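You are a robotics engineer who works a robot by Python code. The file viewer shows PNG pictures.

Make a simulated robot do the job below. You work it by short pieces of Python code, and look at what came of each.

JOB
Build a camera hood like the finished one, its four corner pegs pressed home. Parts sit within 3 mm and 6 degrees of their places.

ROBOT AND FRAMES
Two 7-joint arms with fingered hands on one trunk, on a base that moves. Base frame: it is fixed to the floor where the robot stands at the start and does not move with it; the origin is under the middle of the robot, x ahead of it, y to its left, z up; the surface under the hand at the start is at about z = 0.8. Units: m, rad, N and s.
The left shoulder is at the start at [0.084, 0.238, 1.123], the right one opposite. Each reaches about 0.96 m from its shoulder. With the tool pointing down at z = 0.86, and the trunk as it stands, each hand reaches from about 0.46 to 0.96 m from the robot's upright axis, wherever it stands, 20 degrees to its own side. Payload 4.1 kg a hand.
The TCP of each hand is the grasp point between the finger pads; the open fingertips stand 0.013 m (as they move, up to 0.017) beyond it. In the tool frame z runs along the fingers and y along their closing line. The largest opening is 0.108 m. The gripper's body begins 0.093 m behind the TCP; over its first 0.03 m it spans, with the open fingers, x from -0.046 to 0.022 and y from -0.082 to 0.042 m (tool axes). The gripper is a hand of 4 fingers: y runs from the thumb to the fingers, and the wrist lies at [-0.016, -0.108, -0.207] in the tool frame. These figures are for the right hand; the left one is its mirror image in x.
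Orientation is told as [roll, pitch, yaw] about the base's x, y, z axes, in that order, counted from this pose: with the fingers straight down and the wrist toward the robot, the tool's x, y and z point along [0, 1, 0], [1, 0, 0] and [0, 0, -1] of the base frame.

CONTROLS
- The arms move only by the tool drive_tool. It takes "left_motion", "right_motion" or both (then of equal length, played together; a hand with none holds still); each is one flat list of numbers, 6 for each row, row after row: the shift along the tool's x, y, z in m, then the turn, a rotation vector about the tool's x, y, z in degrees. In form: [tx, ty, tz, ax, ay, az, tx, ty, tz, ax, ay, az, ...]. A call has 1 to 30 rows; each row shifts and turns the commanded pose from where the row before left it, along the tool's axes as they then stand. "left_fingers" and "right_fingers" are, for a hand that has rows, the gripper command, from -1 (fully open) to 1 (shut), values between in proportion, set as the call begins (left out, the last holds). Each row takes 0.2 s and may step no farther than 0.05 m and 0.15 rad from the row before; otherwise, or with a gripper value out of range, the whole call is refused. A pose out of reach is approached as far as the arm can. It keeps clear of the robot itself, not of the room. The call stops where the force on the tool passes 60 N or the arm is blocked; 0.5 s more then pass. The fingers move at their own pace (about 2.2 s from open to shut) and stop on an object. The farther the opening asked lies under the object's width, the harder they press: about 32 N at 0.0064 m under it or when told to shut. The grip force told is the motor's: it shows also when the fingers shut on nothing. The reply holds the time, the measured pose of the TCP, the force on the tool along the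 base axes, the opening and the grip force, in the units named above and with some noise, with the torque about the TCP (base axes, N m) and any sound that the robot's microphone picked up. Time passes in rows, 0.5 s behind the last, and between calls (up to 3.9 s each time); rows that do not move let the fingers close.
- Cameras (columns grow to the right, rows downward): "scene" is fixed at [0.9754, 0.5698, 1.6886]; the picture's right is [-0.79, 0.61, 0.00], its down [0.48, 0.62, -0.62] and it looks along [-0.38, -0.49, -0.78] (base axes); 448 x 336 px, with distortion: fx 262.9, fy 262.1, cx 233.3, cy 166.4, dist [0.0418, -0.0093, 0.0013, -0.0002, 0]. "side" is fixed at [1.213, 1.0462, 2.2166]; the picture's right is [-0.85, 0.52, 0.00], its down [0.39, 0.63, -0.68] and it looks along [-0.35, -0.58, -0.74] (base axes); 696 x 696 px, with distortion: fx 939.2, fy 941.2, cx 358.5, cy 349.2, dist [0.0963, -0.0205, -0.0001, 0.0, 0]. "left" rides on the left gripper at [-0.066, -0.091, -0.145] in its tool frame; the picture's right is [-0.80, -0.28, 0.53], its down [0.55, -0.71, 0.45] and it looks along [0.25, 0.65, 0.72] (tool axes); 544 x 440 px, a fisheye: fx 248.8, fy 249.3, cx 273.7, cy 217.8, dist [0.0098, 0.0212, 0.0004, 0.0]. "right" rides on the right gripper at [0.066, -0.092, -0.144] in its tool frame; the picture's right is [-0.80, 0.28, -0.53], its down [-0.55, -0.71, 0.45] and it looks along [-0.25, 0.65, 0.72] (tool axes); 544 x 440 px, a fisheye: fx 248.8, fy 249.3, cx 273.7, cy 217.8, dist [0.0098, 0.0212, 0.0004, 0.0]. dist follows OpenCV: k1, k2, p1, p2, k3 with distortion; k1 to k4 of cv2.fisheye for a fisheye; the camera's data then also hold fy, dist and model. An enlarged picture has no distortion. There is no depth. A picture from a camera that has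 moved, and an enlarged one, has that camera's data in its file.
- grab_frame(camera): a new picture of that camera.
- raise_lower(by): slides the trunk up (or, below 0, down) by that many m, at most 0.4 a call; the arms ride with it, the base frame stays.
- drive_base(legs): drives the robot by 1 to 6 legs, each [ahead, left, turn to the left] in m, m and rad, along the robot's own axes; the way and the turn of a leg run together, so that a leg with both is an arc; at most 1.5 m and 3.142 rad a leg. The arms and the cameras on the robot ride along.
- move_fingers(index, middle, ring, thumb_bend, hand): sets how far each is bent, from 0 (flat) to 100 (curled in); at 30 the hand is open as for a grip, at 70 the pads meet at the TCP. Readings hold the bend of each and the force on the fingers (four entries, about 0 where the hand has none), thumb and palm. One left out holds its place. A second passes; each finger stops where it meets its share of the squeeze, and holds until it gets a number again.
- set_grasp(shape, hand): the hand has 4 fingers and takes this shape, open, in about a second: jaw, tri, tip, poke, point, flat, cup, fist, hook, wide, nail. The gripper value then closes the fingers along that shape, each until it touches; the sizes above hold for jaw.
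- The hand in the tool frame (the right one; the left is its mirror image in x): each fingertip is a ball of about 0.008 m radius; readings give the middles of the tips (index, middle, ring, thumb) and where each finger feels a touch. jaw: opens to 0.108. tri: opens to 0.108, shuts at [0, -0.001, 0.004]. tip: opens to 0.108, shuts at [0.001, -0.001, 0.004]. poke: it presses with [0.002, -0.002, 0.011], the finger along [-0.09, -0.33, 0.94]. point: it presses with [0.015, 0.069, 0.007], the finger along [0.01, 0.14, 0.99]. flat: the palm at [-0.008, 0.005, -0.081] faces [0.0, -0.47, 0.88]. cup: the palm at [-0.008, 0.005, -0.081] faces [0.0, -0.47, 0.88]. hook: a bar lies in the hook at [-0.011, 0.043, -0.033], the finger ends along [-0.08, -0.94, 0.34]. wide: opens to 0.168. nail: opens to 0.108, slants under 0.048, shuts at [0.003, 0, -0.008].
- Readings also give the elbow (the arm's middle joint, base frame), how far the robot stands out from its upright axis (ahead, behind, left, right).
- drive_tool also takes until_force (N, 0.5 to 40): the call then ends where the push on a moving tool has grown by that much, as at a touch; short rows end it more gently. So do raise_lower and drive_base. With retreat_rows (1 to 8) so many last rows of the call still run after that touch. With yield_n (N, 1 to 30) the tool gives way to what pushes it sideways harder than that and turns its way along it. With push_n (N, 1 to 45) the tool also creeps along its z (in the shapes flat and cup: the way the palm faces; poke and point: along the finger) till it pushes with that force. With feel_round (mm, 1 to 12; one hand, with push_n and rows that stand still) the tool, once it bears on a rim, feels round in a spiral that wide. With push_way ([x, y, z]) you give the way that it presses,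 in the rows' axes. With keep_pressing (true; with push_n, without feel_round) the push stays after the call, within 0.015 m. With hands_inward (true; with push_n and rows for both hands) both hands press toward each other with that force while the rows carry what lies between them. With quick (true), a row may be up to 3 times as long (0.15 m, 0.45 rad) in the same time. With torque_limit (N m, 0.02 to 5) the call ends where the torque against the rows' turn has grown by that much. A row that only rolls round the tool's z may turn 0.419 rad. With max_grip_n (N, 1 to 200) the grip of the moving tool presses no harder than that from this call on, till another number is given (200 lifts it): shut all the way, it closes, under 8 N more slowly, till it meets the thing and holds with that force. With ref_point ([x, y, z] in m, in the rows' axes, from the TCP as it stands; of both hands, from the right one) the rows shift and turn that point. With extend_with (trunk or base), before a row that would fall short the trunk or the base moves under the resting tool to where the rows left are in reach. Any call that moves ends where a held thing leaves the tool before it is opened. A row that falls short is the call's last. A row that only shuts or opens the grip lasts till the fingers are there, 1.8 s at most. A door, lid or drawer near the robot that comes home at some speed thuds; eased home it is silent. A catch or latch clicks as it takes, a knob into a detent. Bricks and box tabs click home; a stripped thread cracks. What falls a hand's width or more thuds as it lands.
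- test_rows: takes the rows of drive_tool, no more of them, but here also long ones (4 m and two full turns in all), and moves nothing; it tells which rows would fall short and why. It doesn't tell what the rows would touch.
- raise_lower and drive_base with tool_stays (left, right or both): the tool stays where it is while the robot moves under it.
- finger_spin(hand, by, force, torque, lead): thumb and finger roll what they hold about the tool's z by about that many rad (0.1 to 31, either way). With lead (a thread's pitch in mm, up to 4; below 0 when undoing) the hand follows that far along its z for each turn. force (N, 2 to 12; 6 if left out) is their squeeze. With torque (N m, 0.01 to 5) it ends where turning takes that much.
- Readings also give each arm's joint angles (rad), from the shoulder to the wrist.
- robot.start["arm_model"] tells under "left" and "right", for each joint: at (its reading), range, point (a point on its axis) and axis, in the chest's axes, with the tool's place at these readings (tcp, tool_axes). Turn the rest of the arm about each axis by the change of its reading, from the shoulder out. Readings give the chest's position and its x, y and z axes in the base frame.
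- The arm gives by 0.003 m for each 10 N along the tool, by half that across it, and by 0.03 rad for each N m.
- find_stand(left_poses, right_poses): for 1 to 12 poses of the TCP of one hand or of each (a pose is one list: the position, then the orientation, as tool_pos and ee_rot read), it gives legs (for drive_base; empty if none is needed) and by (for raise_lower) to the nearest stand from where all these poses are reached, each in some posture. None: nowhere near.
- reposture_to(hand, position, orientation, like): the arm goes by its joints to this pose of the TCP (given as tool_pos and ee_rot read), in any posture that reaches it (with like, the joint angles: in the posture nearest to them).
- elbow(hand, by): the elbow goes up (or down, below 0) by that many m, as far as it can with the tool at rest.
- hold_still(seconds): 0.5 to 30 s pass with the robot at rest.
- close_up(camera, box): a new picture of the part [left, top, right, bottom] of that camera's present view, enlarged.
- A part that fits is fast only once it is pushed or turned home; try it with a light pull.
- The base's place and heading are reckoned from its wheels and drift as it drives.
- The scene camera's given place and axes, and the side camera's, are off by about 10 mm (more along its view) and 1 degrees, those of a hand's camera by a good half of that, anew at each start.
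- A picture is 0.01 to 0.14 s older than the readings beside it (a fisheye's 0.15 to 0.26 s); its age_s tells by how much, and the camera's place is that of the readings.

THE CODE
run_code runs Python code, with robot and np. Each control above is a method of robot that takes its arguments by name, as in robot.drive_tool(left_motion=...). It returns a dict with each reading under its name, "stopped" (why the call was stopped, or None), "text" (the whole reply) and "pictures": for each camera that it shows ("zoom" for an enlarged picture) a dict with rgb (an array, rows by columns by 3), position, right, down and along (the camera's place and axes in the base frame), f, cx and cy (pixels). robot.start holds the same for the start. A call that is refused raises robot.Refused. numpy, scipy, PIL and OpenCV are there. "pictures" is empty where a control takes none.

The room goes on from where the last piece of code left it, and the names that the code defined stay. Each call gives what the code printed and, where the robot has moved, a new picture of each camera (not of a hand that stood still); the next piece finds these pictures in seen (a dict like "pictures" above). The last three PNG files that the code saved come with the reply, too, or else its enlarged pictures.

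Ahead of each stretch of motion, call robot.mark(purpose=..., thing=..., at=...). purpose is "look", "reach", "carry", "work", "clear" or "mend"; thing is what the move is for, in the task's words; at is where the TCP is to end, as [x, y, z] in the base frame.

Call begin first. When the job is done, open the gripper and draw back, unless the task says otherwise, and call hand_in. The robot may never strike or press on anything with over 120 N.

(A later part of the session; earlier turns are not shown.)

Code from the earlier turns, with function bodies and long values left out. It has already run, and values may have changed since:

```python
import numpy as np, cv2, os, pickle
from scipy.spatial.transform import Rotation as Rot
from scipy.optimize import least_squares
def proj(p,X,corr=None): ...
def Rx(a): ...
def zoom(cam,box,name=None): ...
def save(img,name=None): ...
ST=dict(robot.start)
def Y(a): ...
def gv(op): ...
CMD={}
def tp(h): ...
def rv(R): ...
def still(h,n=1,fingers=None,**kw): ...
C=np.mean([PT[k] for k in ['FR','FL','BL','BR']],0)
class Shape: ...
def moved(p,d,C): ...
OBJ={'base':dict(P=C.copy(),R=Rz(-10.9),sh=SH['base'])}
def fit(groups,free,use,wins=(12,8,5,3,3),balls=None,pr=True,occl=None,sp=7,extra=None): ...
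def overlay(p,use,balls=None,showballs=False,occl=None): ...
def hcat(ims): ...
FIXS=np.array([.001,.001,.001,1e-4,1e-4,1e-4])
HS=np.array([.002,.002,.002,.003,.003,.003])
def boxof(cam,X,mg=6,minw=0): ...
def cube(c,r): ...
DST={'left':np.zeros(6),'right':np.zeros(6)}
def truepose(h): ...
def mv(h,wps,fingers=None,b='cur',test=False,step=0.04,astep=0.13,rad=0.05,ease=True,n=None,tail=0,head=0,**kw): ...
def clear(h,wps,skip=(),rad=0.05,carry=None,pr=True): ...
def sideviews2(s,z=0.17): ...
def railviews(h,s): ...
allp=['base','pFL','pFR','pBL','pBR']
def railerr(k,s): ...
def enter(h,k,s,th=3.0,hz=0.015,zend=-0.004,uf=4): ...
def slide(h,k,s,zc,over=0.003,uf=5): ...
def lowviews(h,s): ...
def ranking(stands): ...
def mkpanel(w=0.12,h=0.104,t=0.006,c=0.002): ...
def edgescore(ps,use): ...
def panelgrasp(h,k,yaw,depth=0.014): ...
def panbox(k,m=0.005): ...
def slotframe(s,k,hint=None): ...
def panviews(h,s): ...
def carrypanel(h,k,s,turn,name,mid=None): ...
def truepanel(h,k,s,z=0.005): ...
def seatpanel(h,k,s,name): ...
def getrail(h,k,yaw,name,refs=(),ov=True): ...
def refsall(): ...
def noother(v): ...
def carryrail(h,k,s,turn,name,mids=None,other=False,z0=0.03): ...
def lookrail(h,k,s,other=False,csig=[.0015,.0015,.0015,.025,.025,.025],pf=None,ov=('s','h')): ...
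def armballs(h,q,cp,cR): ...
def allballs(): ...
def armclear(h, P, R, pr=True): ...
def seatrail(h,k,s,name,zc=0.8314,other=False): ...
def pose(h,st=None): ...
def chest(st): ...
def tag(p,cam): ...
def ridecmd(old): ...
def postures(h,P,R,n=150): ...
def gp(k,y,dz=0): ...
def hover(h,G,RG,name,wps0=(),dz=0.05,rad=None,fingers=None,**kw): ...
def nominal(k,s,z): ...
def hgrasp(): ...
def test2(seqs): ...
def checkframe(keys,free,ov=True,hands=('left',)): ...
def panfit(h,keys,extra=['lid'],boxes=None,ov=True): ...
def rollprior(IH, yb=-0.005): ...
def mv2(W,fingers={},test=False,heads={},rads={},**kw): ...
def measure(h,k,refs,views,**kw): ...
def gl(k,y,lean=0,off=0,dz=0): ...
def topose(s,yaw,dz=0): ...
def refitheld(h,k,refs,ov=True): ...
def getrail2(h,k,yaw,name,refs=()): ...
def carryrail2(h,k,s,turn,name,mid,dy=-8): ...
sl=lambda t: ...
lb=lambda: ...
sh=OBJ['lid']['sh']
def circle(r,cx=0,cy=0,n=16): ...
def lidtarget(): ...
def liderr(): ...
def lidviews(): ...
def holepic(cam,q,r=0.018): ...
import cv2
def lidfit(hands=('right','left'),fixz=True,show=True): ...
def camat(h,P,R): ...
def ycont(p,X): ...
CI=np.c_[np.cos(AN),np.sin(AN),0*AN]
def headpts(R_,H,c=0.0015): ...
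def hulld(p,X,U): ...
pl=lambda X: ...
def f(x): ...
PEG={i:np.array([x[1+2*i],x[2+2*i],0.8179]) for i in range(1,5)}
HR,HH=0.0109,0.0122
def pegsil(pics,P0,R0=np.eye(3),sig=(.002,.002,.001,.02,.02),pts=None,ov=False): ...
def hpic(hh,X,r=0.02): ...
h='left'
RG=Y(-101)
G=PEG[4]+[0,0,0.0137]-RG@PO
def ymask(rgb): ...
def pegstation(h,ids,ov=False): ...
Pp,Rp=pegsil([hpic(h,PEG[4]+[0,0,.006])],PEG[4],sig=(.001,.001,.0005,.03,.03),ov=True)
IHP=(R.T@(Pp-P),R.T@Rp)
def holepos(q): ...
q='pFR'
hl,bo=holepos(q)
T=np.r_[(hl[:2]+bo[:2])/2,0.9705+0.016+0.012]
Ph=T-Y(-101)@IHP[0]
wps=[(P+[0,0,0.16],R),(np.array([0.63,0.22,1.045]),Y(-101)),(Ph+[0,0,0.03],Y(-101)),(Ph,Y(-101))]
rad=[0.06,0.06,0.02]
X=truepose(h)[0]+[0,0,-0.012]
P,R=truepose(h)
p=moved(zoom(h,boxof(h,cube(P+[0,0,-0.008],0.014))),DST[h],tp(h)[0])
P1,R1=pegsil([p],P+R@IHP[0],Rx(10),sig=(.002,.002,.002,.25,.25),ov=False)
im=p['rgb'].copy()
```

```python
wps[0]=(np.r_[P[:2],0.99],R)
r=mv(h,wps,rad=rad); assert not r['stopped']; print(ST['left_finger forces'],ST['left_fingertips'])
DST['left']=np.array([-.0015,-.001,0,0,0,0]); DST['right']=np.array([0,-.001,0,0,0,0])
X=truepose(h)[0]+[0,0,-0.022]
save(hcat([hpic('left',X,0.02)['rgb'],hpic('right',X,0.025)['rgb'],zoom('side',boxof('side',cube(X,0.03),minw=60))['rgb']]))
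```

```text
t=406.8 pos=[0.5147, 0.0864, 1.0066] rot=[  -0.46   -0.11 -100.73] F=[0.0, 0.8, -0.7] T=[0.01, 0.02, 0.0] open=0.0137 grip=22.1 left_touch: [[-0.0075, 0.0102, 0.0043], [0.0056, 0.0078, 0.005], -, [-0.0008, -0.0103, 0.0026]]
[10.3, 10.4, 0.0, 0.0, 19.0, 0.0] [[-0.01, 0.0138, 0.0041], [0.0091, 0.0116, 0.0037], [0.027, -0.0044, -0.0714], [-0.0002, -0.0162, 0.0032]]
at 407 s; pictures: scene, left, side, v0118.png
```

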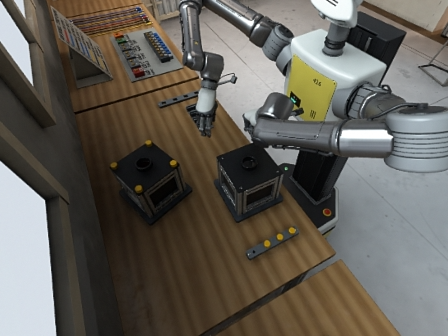

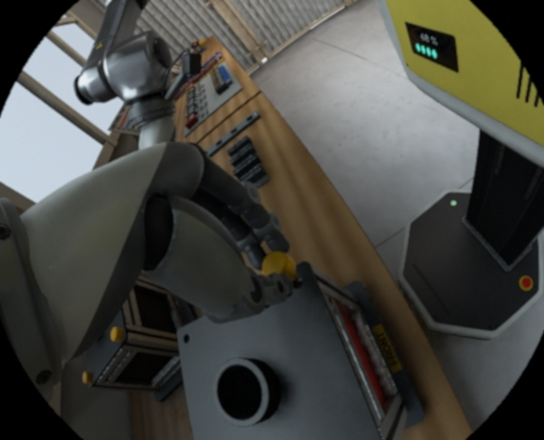

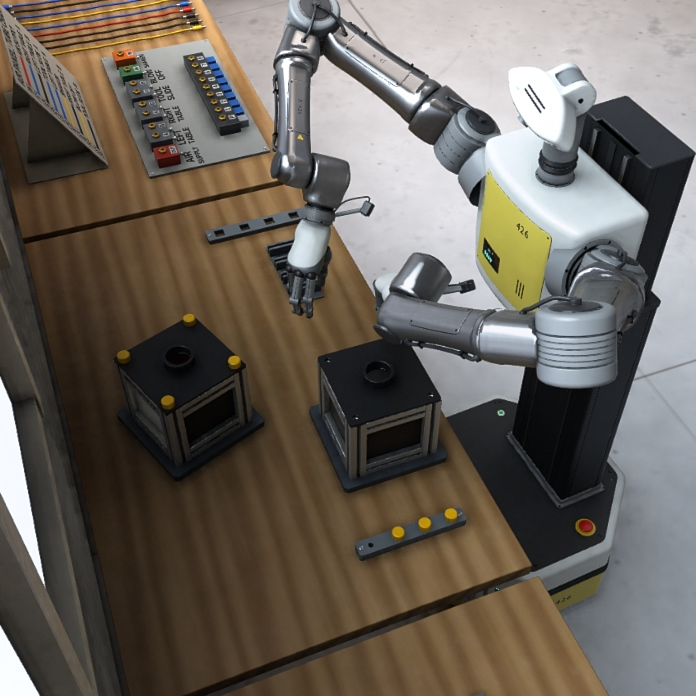

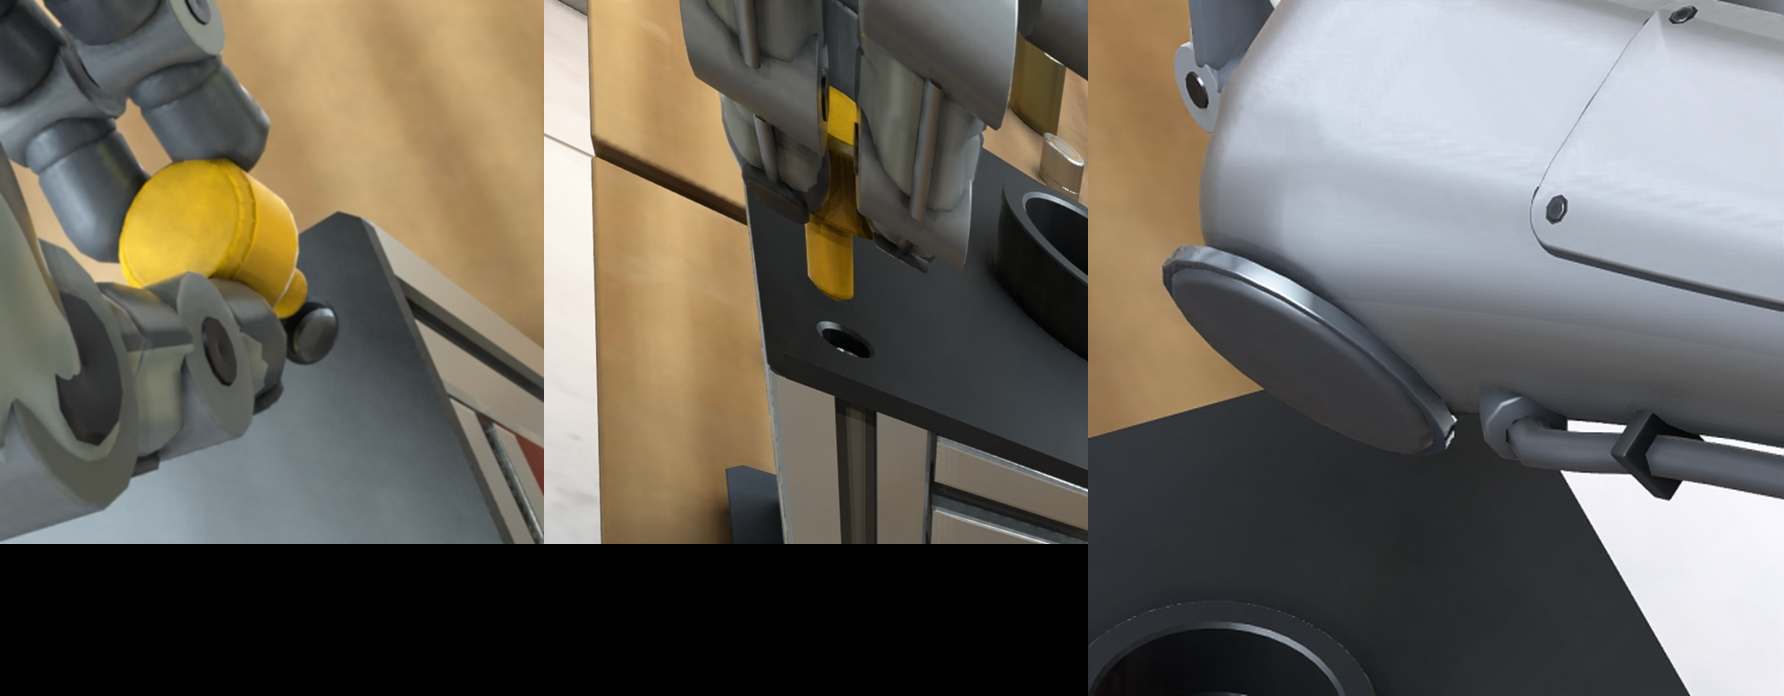

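```python
s5=Shape(); s5.prism(sh.pr[0][0],-0.005,0); s5.pr.append(sh.pr[1]); s5.prism(circle(0.0277,n=24),0,0.018,edges=False) if False else None
s5.mark(circle(0.0277,n=24),0.018)
for sx in (-1,1):
    for sy in (-1,1): s5.mark(circle(0.0054,sx*0.07,sy*0.07,12),0.0)
OBJ['lid']['sh']=s5; OBJ['lid']['P'][2]=0.9705
def stations(q,free=True,ov=False):
    B=allballs(); top=cube(OBJ['base']['P']+[0,0,0.14],[.088,.088,.025]); cb=cube(OBJ[q]['P']+[0,0,0.145],[.03,.03,0.02])
    al=np.vstack([top,cube(OBJ['base']['P'],[.1,.1,0])])
    g={'s':([zoom('side',boxof('side',top,minw=116))],C,FIXS*np.array([.3,.3,.3,1,1,1]))}
    for hh in ('left','right'): g['cam'+hh]=([zoom(hh,boxof(hh,al)),zoom(hh,boxof(hh,cb))],tp(hh)[0],HS,DST[hh])
    ps,res=fit(g,{},refsall()+['lid'],wins=(16,10,5),balls=B,pr=False,sp=10)
    g={k_:v[:3]+(res[k_],) for k_,v in g.items()}
    ps,res=fit(g,{'lid':np.array([.001,.001,.0002,.001,.001,.006])} if free else {},refsall()+['lid'],wins=(6,4,3),balls=B,pr=False)
    for hh in ('left','right'): DST[hh]=res['cam'+hh]; print('  ',hh,np.round(DST[hh][:3]*1000,1),np.round(np.degrees(DST[hh][3:]),2),end='')
    liderr()
    if ov: save(hcat([overlay(p,['lid']+allp[1:],B) for p in [ps['camleft'][0],ps['camleft'][1],ps['camright'][1]]]))
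stations('pFR',ov=True)
P,R=truepose(h)
pL=hpic('left',P+[0,0,-0.012],0.013); pR=hpic('right',P+[0,0,-0.018],0.016)
save(hcat([pL['rgb'],pR['rgb']]))
```

```text
left [-3.5 -1.8  0.6] [ 0.11  0.01 -0.2 ]   right [-1.4 -1.5  0.1] [-0.1  -0.12 -0.12]  lid err [-0.44 -1.15  0.99] [ 0.02 -0.09 -0.25]
at 407 s; pictures: v0119.png, v0120.png
```

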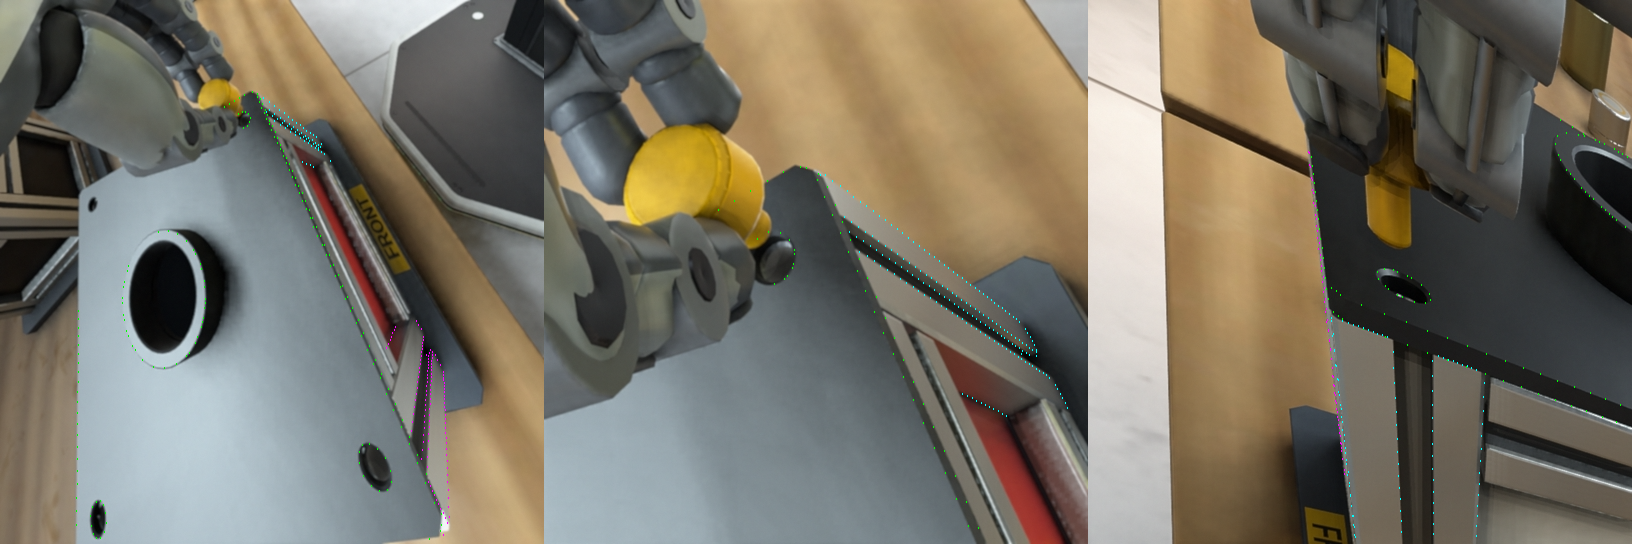

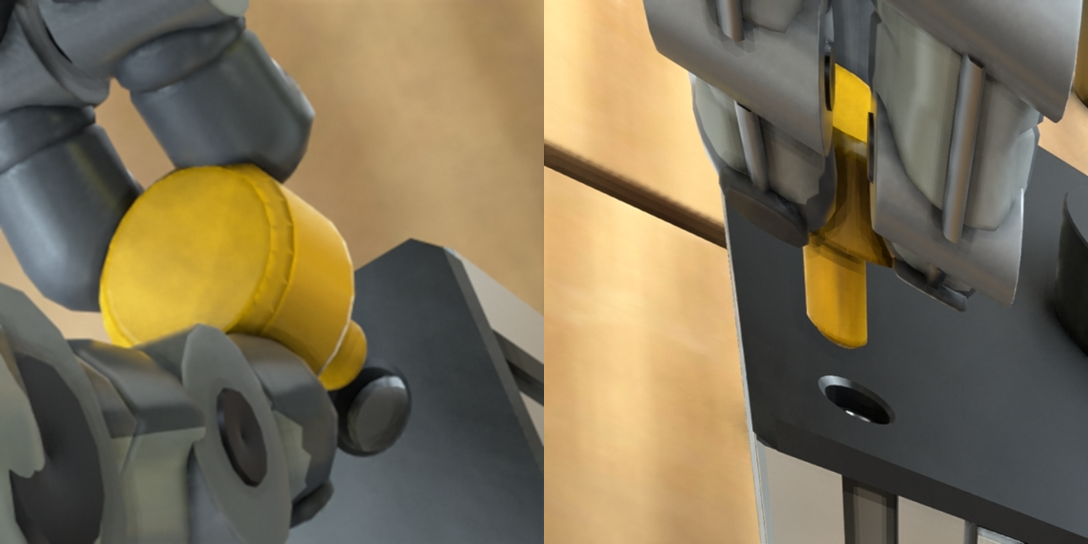

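```python
def shankpts(L,r=0.004,c=0.0008): return np.vstack([CI*r,CI*r-[0,0,L-c],CI*(r-c)-[0,0,L]])
AF=np.linspace(0,2*np.pi,360,endpoint=False); CF=np.c_[np.cos(AF),np.sin(AF),0*AF]
def circd(p,X,U):
    V=proj(p,X); return np.array([np.hypot(*(V-u).T).min() for u in U])
def pegfit(pics,P0,R0,L0,sig=(.002,.002,.002,.1,.1,.003),rims=(),ov=True):
    sig=np.array(sig); hp=headpts(HR,HH); piv=np.array([0,0,0.007])
    dat=[(p,ycont(p,P0+R0@[0,0,-0.002])) for p in pics]
    def st(z):
        d=z*sig; R=Rot.from_rotvec([d[3],d[4],0]).as_matrix()@R0; return P0+R0@piv+d[:3]-R@piv,R,L0+d[5]
    def f(z,c):
        P,R,L=st(z); out=[z]
        for p,U in dat:
            if len(U):
                r=np.minimum(hulld(p,P+hp@R.T,U),hulld(p,P+shankpts(L)@R.T,U)); cc=np.where(r>0,2*c,c); out.append(0.4*cc*np.sign(r)*np.sqrt(np.log1p((r/cc)**2)))
        for p,(r_,z_),U in rims: out.append(0.5*circd(p,P+(CF*r_+[0,0,z_])@R.T,np.array(U,float)))
        return np.concatenate(out)
    z=np.zeros(6)
    for c in (8,3,1.2): s_=least_squares(f,z,args=(c,),diff_step=None,max_nfev=25); z=s_.x
    P,R,L=st(z); sd=np.sqrt(np.diag(np.linalg.inv(s_.jac.T@s_.jac)))*sig
    print('  peg',np.round(P,4),'tilt',np.round(rv(R),1),'L %.1f'%(L*1000),'sd',np.round(sd[[0,1,2,5]]*1000,2),np.round(np.degrees(sd[3:5]),1),'cost %.1f'%s_.cost)
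    if ov:
        ims=[]
        for p,U in dat:
            im=p['rgb'].copy()
            for u in U: cv2.circle(im,(int(u[0]),int(u[1])),1,(255,0,0),-1)
            for u in proj(p,P+np.vstack([hp,shankpts(L)])@R.T): cv2.circle(im,(int(u[0]),int(u[1])),1,(0,0,255),-1)
            ims.append(im)
        save(hcat(ims))
    return P,R,L
rims=[(pL,(HR-.0013,HH),[(252,183),(265,205),(270,235),(266,268),(254,298),(236,322)]),(pL,(HR,HH-.0013),[(268,175),(287,205),(295,240),(290,275),(277,308),(258,333)]),(pL,(HR,0),[(349,258),(354,290),(349,322),(335,352),(322,372)]),(pR,(HR,0),[(300,256),(322,262),(346,266)])]
Pp,Rp,L=pegfit([pL,pR],P+R@IHP[0],Rx(5),0.015,rims=rims)
print(R.T@(Pp-P)); tip=Pp-Rp[:,2]*L; print('tip-hole',np.round((tip-holepos('pFR')[0])*1000,1))
```

```text
peg [0.5125 0.0862 0.9966] tilt [ 4.1 -1.   0. ] L 16.9 sd [0.05 0.08 0.08 0.25] [0.5 0.4] cost 106.8
[-0.0006 -0.0008  0.0105]
tip-hole [-2.5 -0.6  9.5]
at 407 s; pictures: v0121.png
```

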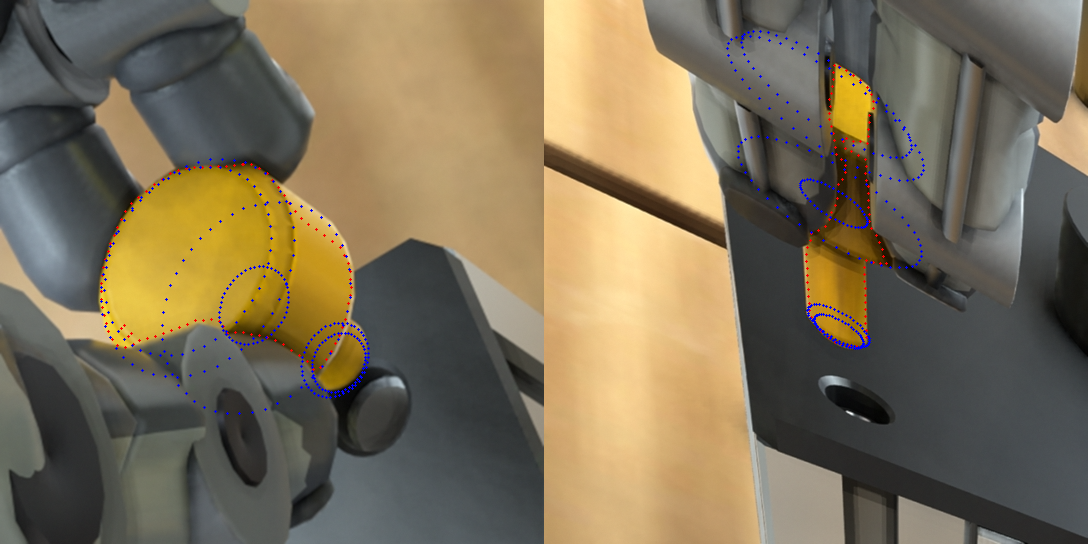

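```python
PL_=0.0165
def setpeg(Pp,Rp):
    global IHP
    P,R=truepose('left'); IHP=(R.T@(Pp-P),R.T@Rp)
def pegnow():
    P,R=truepose('left'); return P+R@IHP[0],R@IHP[1]
def pegtool(X,Rcur=None):
    # tool pose that puts the head's underside at X with the peg plumb
    R=truepose('left')[1] if Rcur is None else Rcur; ax=R@IHP[1][:,2]; v=np.cross(ax,[0,0,1]); Q=Rot.from_rotvec(v/max(1e-9,np.linalg.norm(v))*np.arcsin(np.linalg.norm(v))).as_matrix()
    Rt=Q@R; return X-Rt@IHP[0],Rt
def aim(q):
    hl,bo=holepos(q); return np.r_[0.5*hl[:2]+0.5*bo[:2],0.9705]
setpeg(Pp,Rp); q='pFR'; A=aim(q)
W=pegtool(A+[0,0,PL_+0.003])
robot.mark(purpose='carry',thing='corner peg',at=list(map(float,W[0])))
mv(h,[W],n=3,astep=0.03,tail=1)
stations(q,free=False); P,R=truepose(h)
pL=hpic('left',P+[0,0,-0.012],0.014); pR=hpic('right',P+[0,0,-0.018],0.016)
Pp,Rp,L=pegfit([pL,pR],*pegnow(),0.0168,sig=(.001,.001,.001,.012,.012,.0002))
tip=Pp-Rp[:,2]*L; print('tip-aim',np.round((tip-A)*1000,1),R.T@(Pp-P))
```

```text
t=409.2 pos=[0.5161, 0.089, 1.0002] rot=[  -0.4    -4.13 -100.73] F=[-0.1, -0.1, 0.1] T=[0.01, -0.02, 0.02] open=0.0142 grip=22.4 left_touch: [[-0.0068, 0.0101, 0.0036], [0.0063, 0.0084, 0.0046], -, [-0.0014, -0.0105, 0.0028]]
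   left [-1.3 -0.8 -1.5] [-0.04 -0.09 -0.18]   right [-1.5 -1.2  0.1] [-0.17 -0.04 -0.16]  lid err [-0.44 -1.15  0.99] [ 0.02 -0.09 -0.25]
  peg [0.5159 0.0892 0.9886] tilt [-0.2 -0.2 -0. ] L 16.9 sd [0.09 0.12 0.09 0.15] [0.5 0.4] cost 93.8
tip-aim [0.6 1.1 1.2] [-0.0007 -0.0009  0.0101]
at 409 s; pictures: scene, left, side, v0122.png
```

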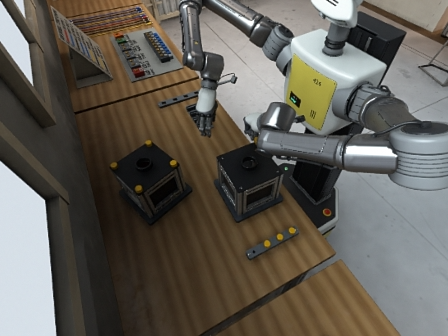

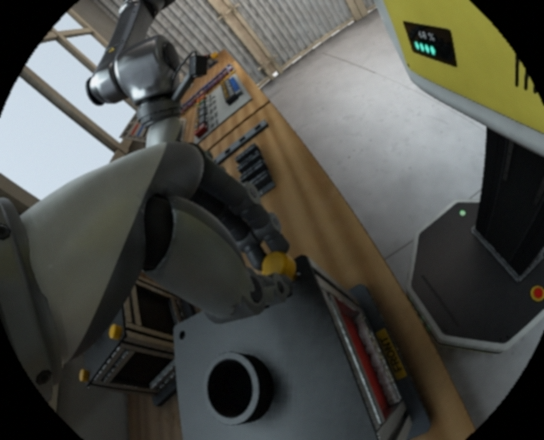

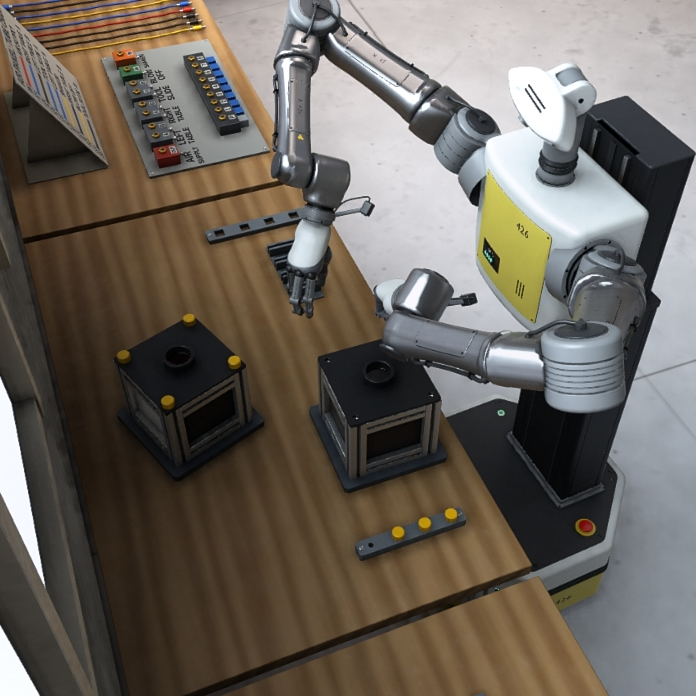

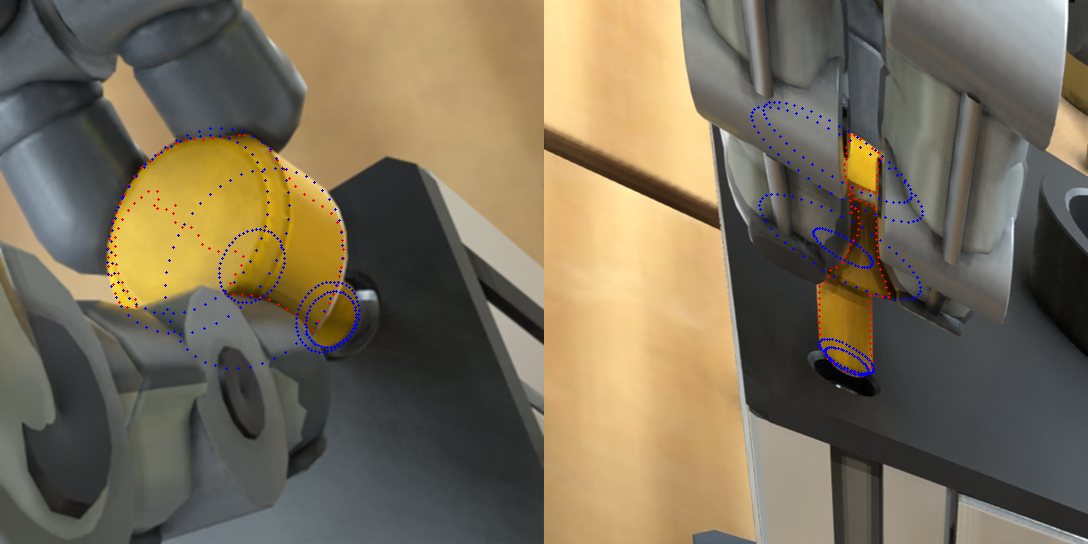

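```python
setpeg(Pp,Rp); PL_=0.0168; Rc=truepose(h)[1]
def W_(z): return (A+[0,0,z]-Rc@IHP[0],Rc)
robot.mark(purpose='work',thing='corner peg',at=list(map(float,W_(0)[0])))
r=mv(h,[W_(PL_+0.0008),W_(0.0)],step=0.002,rad=0.0004,ease=False,until_force=6)
print(r['text'][:700])
stations(q,free=True); P,R=truepose(h)
pL=hpic('left',P+[0,0,-0.008],0.014); pR=hpic('right',P+[0,0,-0.012],0.016)
print('underside over lid',np.round((pegnow()[0]-A)*1000,1))
save(hcat([pL['rgb'],pR['rgb']]))
```

```text
t=411.6 pos=[0.517, 0.0886, 0.9867] rot=[  -0.4    -4.01 -100.73] F=[0.8, -0.2, -0.4] T=[-0.01, -0.07, -0.02] open=0.0142 grip=22.6 left_touch: [[-0.007, 0.0101, 0.0037], [0.0052, 0.0077, 0.0058], -, [-0.0015, -0.0111, 0.0025]] stopped in row 10 (left hand): the force on the tool changed by as much as was asked; the commanded pose now lies on the row's line, as far along as t
t: 411.6
left_tool_pos: [0.517, 0.0886, 0.9867]
left_ee_rot: [-0.007, -0.07, -1.758]
left_wrist_force: [0.8, -0.2, -0.4]
left_ft_torque: [-0.01, -0.07, -0.02]
left_opening: 0.0142
left_finger_force: 22.6
left_shape: tri
left_bend: [66.0, 68.0, 100.0, 63.0]
left_finger forces: [11.9, 13.2, 0.1, 0.1, 19.5, 0.0]
left_fingertips: [[-0.0092, 0.0141, 0.0047], [0.009, 0.0111, 0.0043], [0.027, -0.0044, -0.0714], [-0.0006, -0.0158, 0.0032]]
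left_touch: [[-0.007, 0.0101, 0.0037], [0.0052, 0.0077, 0.0058], -, [-0.0015, -0.0111, 0.0025]]
left_joint angles: [1.957, 1.182, -1.963, 2.281, -0.813, 0.422, 2.381]
left_elbow: [0.5337, 0.5149, 1.312]
right_tool_pos: [0.5754, -0.1215, 0.9387]
right_ee_rot: [-0.0
   left [-2.3 -1.2 -0.5] [ 0.02 -0.02 -0.06]   right [-0.9 -1.2 -0.1] [-0.15 -0.02 -0.09]  lid err [-0.03 -0.9   1.08] [ 0.02 -0.12 -0.25]
underside over lid [0.4 0.4 5.5]
at 412 s; pictures: scene, left, side, v0123.png
```

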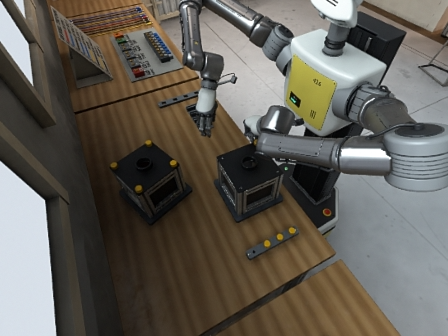

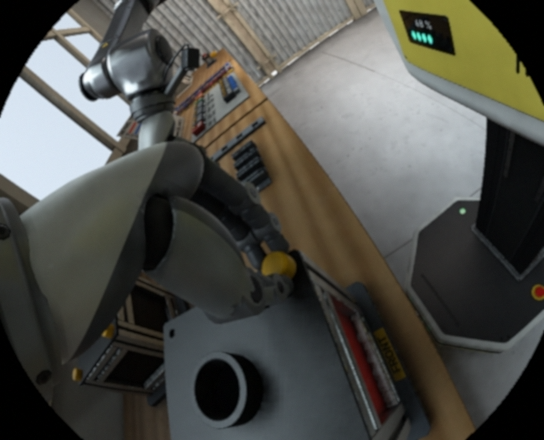

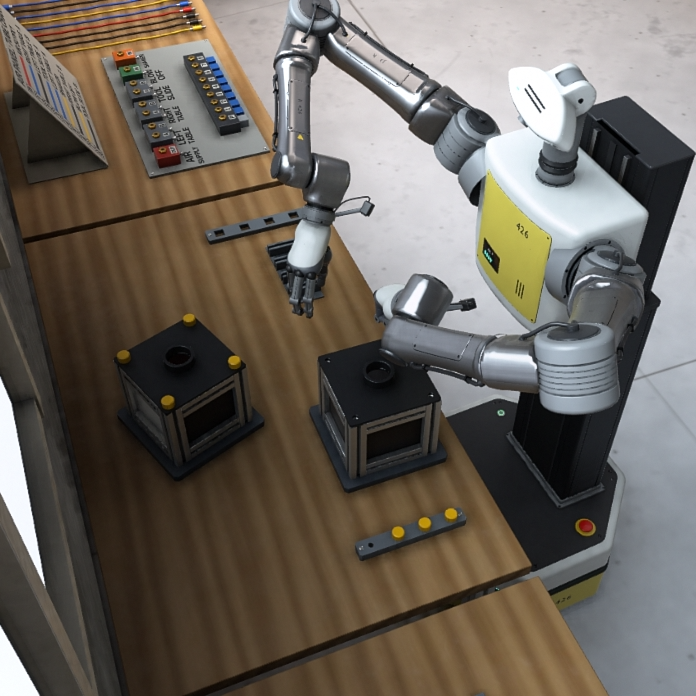

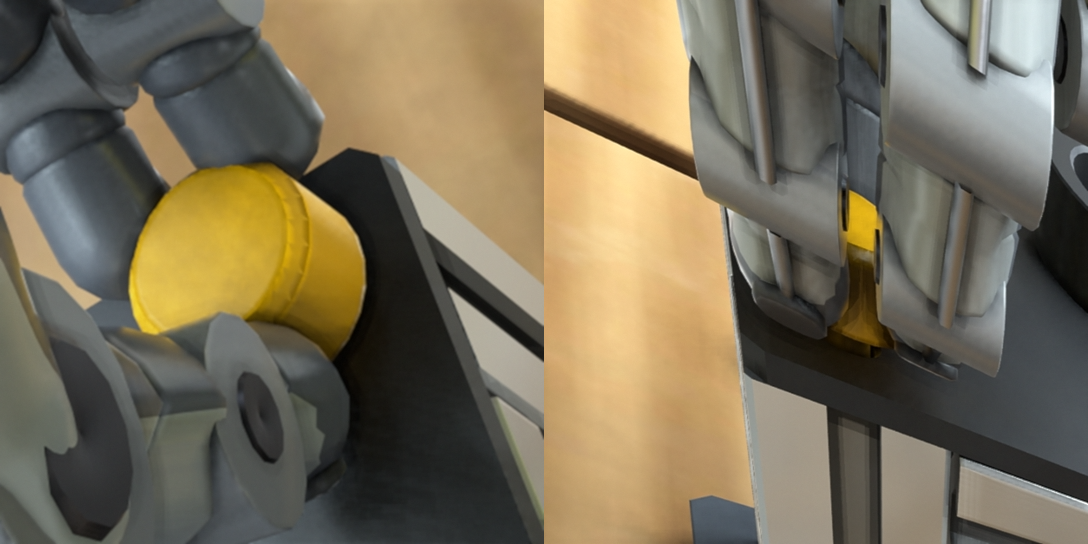

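```python
P,R=truepose(h); pw=[float(v) for v in R.T@np.array([0,0,-1.])]
r=still(h,6,push_n=22,push_way=pw)
print({k_:r[k_] for k_ in r if ('sound' in k_ or k_ in ('stopped','left_finger forces','left_fingertips','left_mean force'))}); print([l for l in r['text'].split('\n') if not l.startswith(('left_','right_'))])
stations(q,free=True); P,R=truepose(h)
pL=hpic('left',P+[0,0,-0.008],0.014); pR=hpic('right',P+[0,0,-0.012],0.016)
print('underside over lid',np.round((pegnow()[0]-A)*1000,1))
save(hcat([pL['rgb'],pR['rgb']]))
```

```text
t=413.4 pos=[0.5157, 0.0896, 0.9827] rot=[  -0.29   -3.9  -100.67] F=[1.8, 3.4, 20.6] T=[0.28, -0.02, 0.01] open=0.0148 grip=21.6 left_mean force: [2.12, 1.52, 16.32] left_touch: [[-0.0077, 0.01, 0.0032], [0.0041, 0.0082, 0.006], -, [-0.0016, -0.0134, 0.0065]]
{'stopped': None, 'left_mean force': [2.12, 1.52, 16.32], 'left_finger forces': [10.5, 13.9, 0.0, 0.0, 34.4, 0.0], 'left_fingertips': [[-0.0108, 0.0139, 0.004], [0.0089, 0.0127, 0.0036], [0.027, -0.0044, -0.0714], [0.0002, -0.016, 0.0015]]}
['t: 413.4', "left joints allow a turn about the tool's z of: [5.934, -0.524]", 'trunk travel left (down, up): [-0.626, 0.314]', 'robot x, y, heading: [0.1424, 0.0913, -0.116]', 'stands out: [0.527, 0.289, 0.548, 0.605]', 'chest position: [0.1417, 0.0887, 1.1201]', 'chest axes: [[0.9929, -0.1192, -0.0024], [0.1192, 0.9929, 0.0002], [0.0024, -0.0005, 1.0]]']
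   left [-0.8 -2.5 -0.5] [-0.02  0.07 -0.06]   right [-1.6 -0.   0.1] [-0.13 -0.01 -0.11]  lid err [-0.12 -0.96  1.11] [ 0.02 -0.15 -0.09]
underside over lid [0.6 0.1 1.5]
at 413 s; pictures: scene, left, side, v0124.png
```

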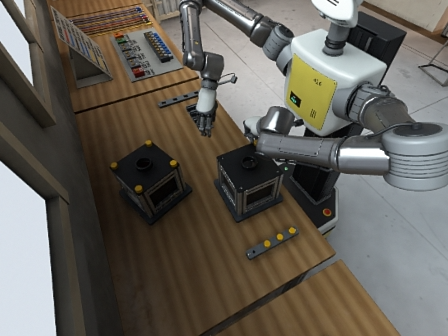

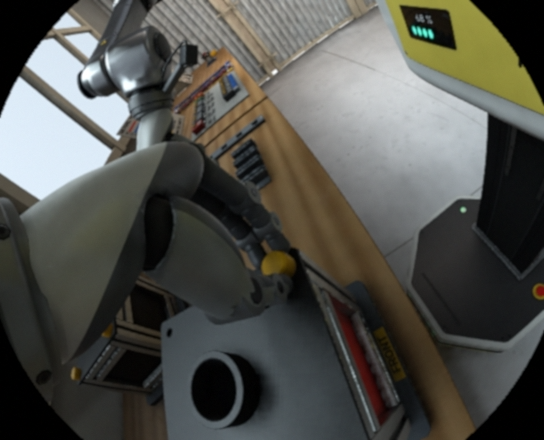

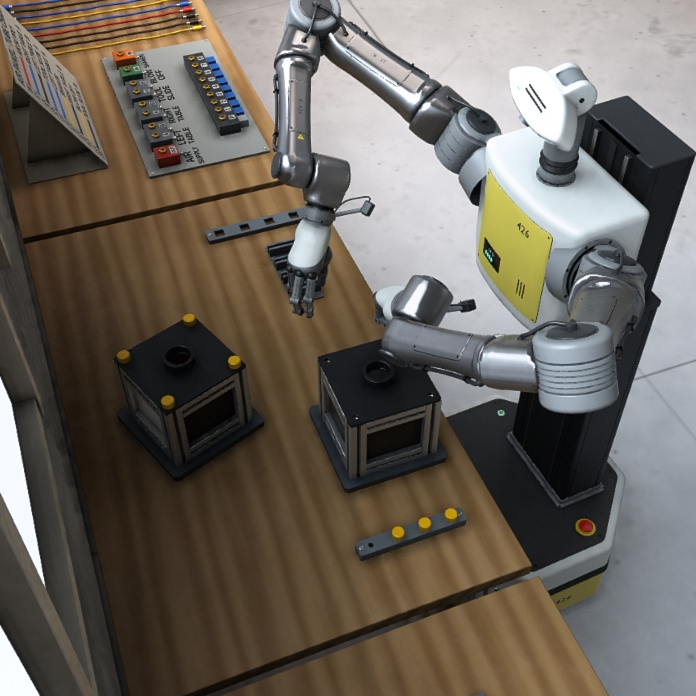

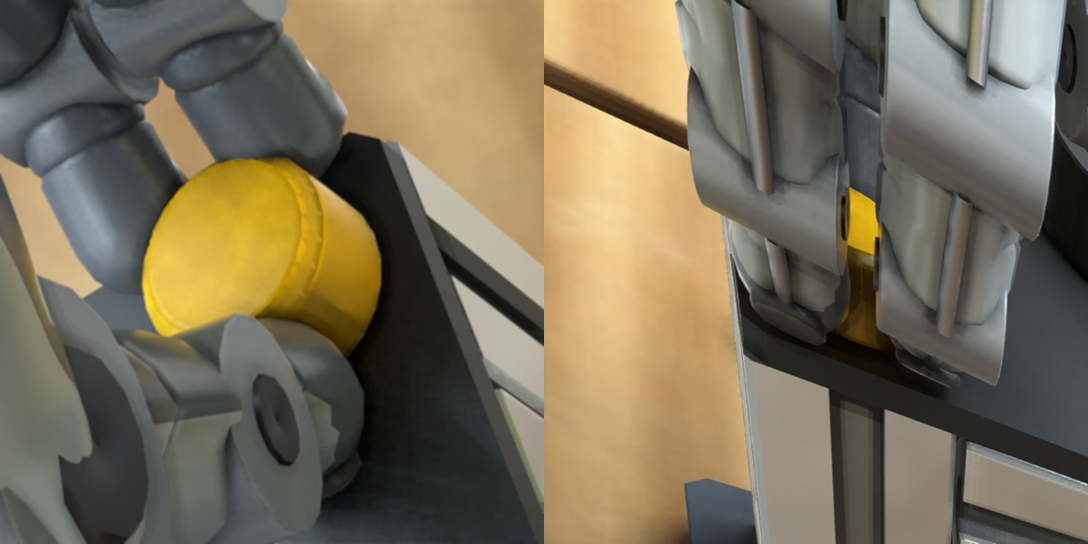

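```python
P,R=truepose(h)
r=still(h,1,fingers=gv(0.030)); print(ST['left_finger forces'])
CMD[h]=pose(h)
RG=Y(-101); G=A+[0,0,0.0155]-RG@np.array([-0.0005,-0.0012,0])
mv(h,[(G,RG)],n=2,tail=1)
stations(q,free=True)
def peggap(q,ov=True,cams=('left','right')):
    hl,bo=holepos(q); X=np.r_[(hl[:2]+bo[:2])/2,OBJ['lid']['P'][2]]
    pics=[hpic(c,X+[0,0,0.006],0.015) if c in('left','right') else zoom(c,boxof(c,cube(X+[0,0,.006],0.015),minw=60 if c=='side' else 40)) for c in cams]
    Pp,Rp=pegsil(pics,X+[0,0,0.001],sig=(.0007,.0007,.002,.01,.01),ov=ov)
    print('  ',q,'head underside from lid top',np.round((Pp-X)*1000,2),np.round(rv(Rp),1)); return Pp
Pp=peggap(q); print('tcp',np.round((truepose(h)[0]-Pp)*1000,1))
```

```text
t=415.8 pos=[0.5165, 0.088, 0.9846] rot=[  -0.34   -3.9  -100.67] F=[-0.1, 0.4, 2.4] T=[0.02, -0.01, 0.01] open=0.032 grip=0.2 left_mean force: [0.06, -0.11, 0.46] left_touch: [-, -, -, [-0.0012, -0.0278, 0.0129]]
[0.1, 0.0, 0.0, 0.0, 2.4, 0.0]
t=416.5 pos=[0.5164, 0.0868, 0.9823] rot=[  -0.17    0.11 -101.01] F=[2.1, -1.5, 15.1] T=[0.39, -0.07, -0.05] open=0.0334 grip=0.1 left_touch: [-, -, -, [-0.0018, -0.0283, 0.0129]]
   left [-1.6 -0.7 -0.8] [-0.02  0.39 -0.15]   right [ 0.5  0.8 -0.8] [-0.09  0.3   0.05]  lid err [-0.2  -1.11  1.21] [ 0.02 -0.19 -0.15]
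   pFR head underside from lid top [ 0.17 -0.03  1.84] [-0.2  0.   0. ]
tcp [ 0.9 -1.1  9.1]
at 417 s; pictures: scene, left, side, v0125.png
```

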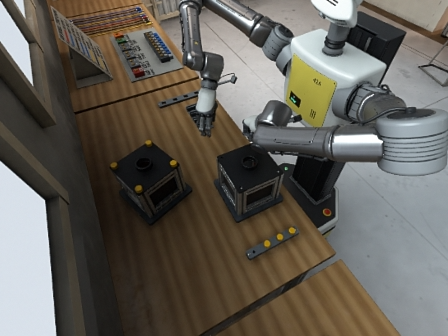

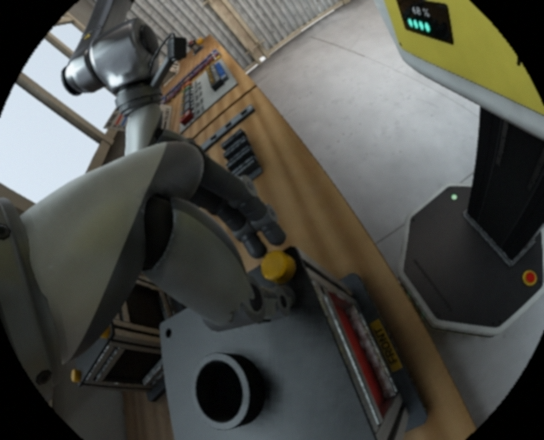

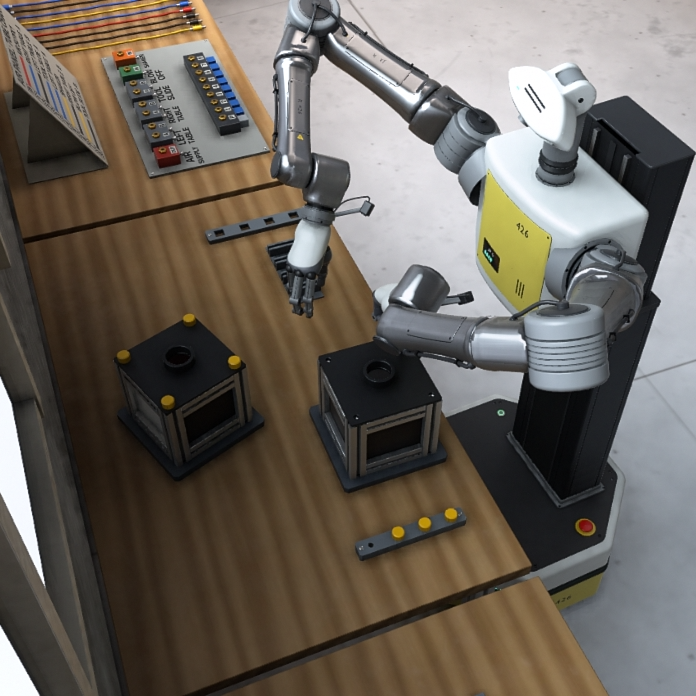

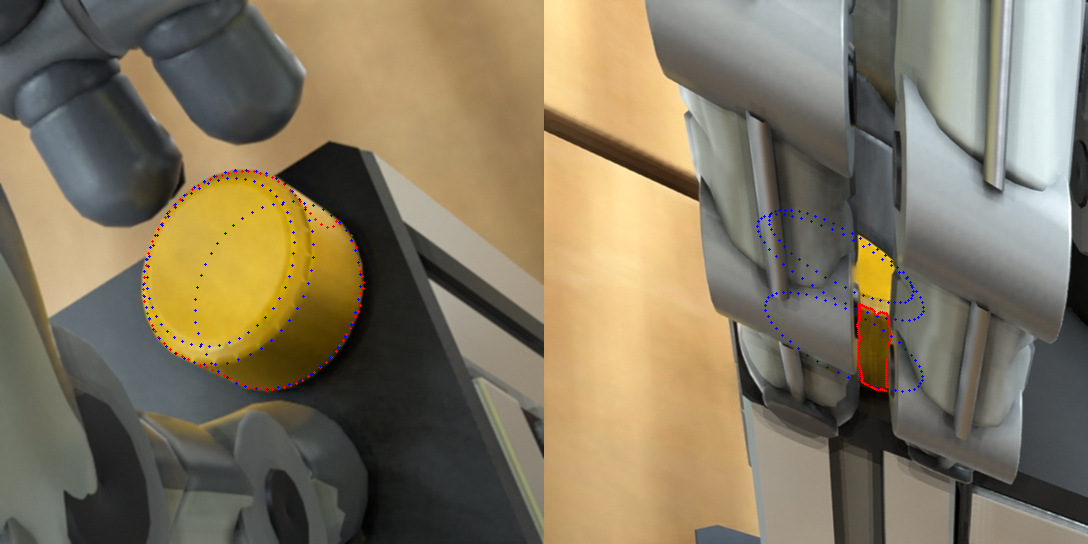

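```python
P,R=truepose(h); Fz=15.1
CMD[h]=(pose(h)[0]-[0,0,Fz*0.0003],CMD[h][1])
G=Pp+[0,0,0.0137]-RG@np.array([-0.0005,-0.0012,0])
d=G-(P-[0,0,Fz*0.0003]); print(np.round(d*1000,1))
robot.mark(purpose='reach',thing='corner peg',at=list(map(float,G)))
r=mv(h,[(CMD[h][0]+d,CMD[h][1])],b=None,n=2,tail=2)
stations(q,free=False); Pp=peggap(q,cams=('left',)); print('tcp',np.round((truepose(h)[0]-Pp)*1000,1))
```

```text
[-0.7 -0.2  9.2]
t=417.7 pos=[0.5132, 0.0882, 0.9865] rot=[  -0.34   -0.34 -100.96] F=[0.2, -0.8, 0.2] T=[0.01, 0.02, 0.03] open=0.0307 grip=0.0 left_mean force: [-0.06, 0.19, 0.06]
   left [-1.7 -1.3 -0.4] [-0.01  0.06 -0.06]   right [-2.4 -0.2 -0.3] [-0.12 -0.1  -0.11]  lid err [-0.2  -1.11  1.21] [ 0.02 -0.19 -0.15]
   pFR head underside from lid top [0.38 0.31 2.97] [-0.3 -0.   0. ]
tcp [-2.6 -0.6 12.5]
at 418 s; pictures: scene, left, side, v0126.png
```

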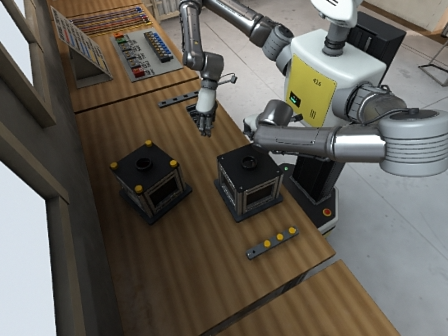

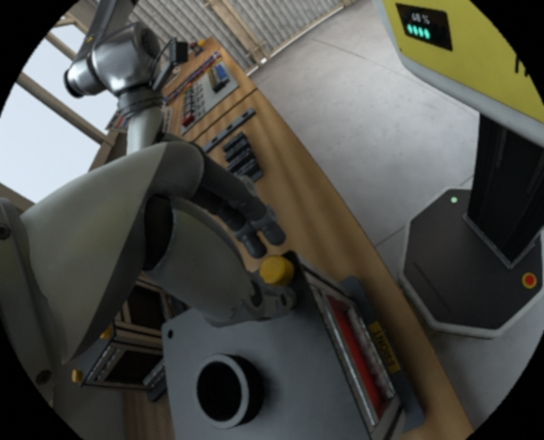

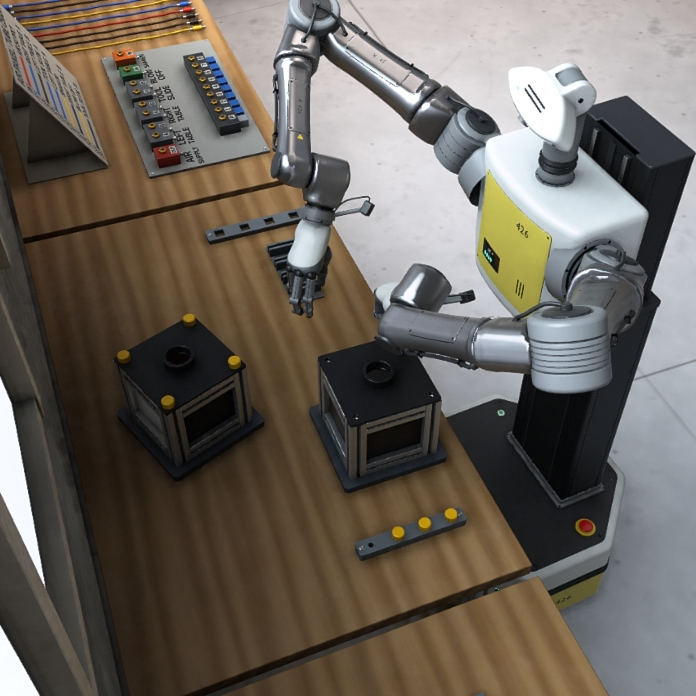

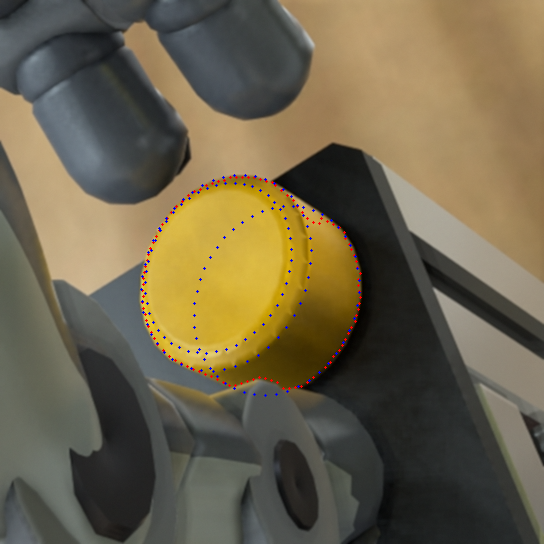

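```python
P,R=truepose(h); G=Pp+[0,0,0.0130]-RG@np.array([-0.0005,-0.0012,0]); print(np.round((G-P)*1000,1))
robot.mark(purpose='work',thing='corner peg',at=list(map(float,G-[0,0,0.003])))
r=mv(h,[(G,RG)],n=1,ease=False,tail=6,fingers=1,max_grip_n=32)
print(ST['left_fingertips'],ST['left_finger forces'])
stations(q,free=False); Pp=peggap(q,cams=('left',)); print('tcp',np.round((truepose(h)[0]-Pp)*1000,1))
```

```text
[ 2.9 -0.6  0.5]
t=419.5 pos=[0.5167, 0.0878, 0.9882] rot=[  -0.11    0.06 -100.96] F=[0.4, -1.8, 2.2] T=[-0.03, 0.05, -0.02] open=0.009 grip=20.4 left_mean force: [0.42, -0.01, 0.54] left_touch: [[-0.008, 0.0163, 0.0056], -, -, [-0.0006, -0.0038, 0.0032]]
[[-0.01, 0.0201, 0.0054], [0.0113, -0.0037, -0.0044], [0.0265, -0.0066, -0.0671], [-0.0009, -0.0081, 0.0008]] [22.5, 0.0, 0.1, 0.0, 23.2, 0.0]
   left [-2.  -0.1 -0.4] [-0.23  0.35 -0.15]   right [-4.1  0.4  1.9] [-0.44 -0.19 -0.37]  lid err [-0.2  -1.11  1.21] [ 0.02 -0.19 -0.15]
   pFR head underside from lid top [-0.38 -1.38  6.28] [0. 0. 0.]
tcp [ 1.3  1.9 10.9]
at 420 s; pictures: scene, left, side, v0127.png
```

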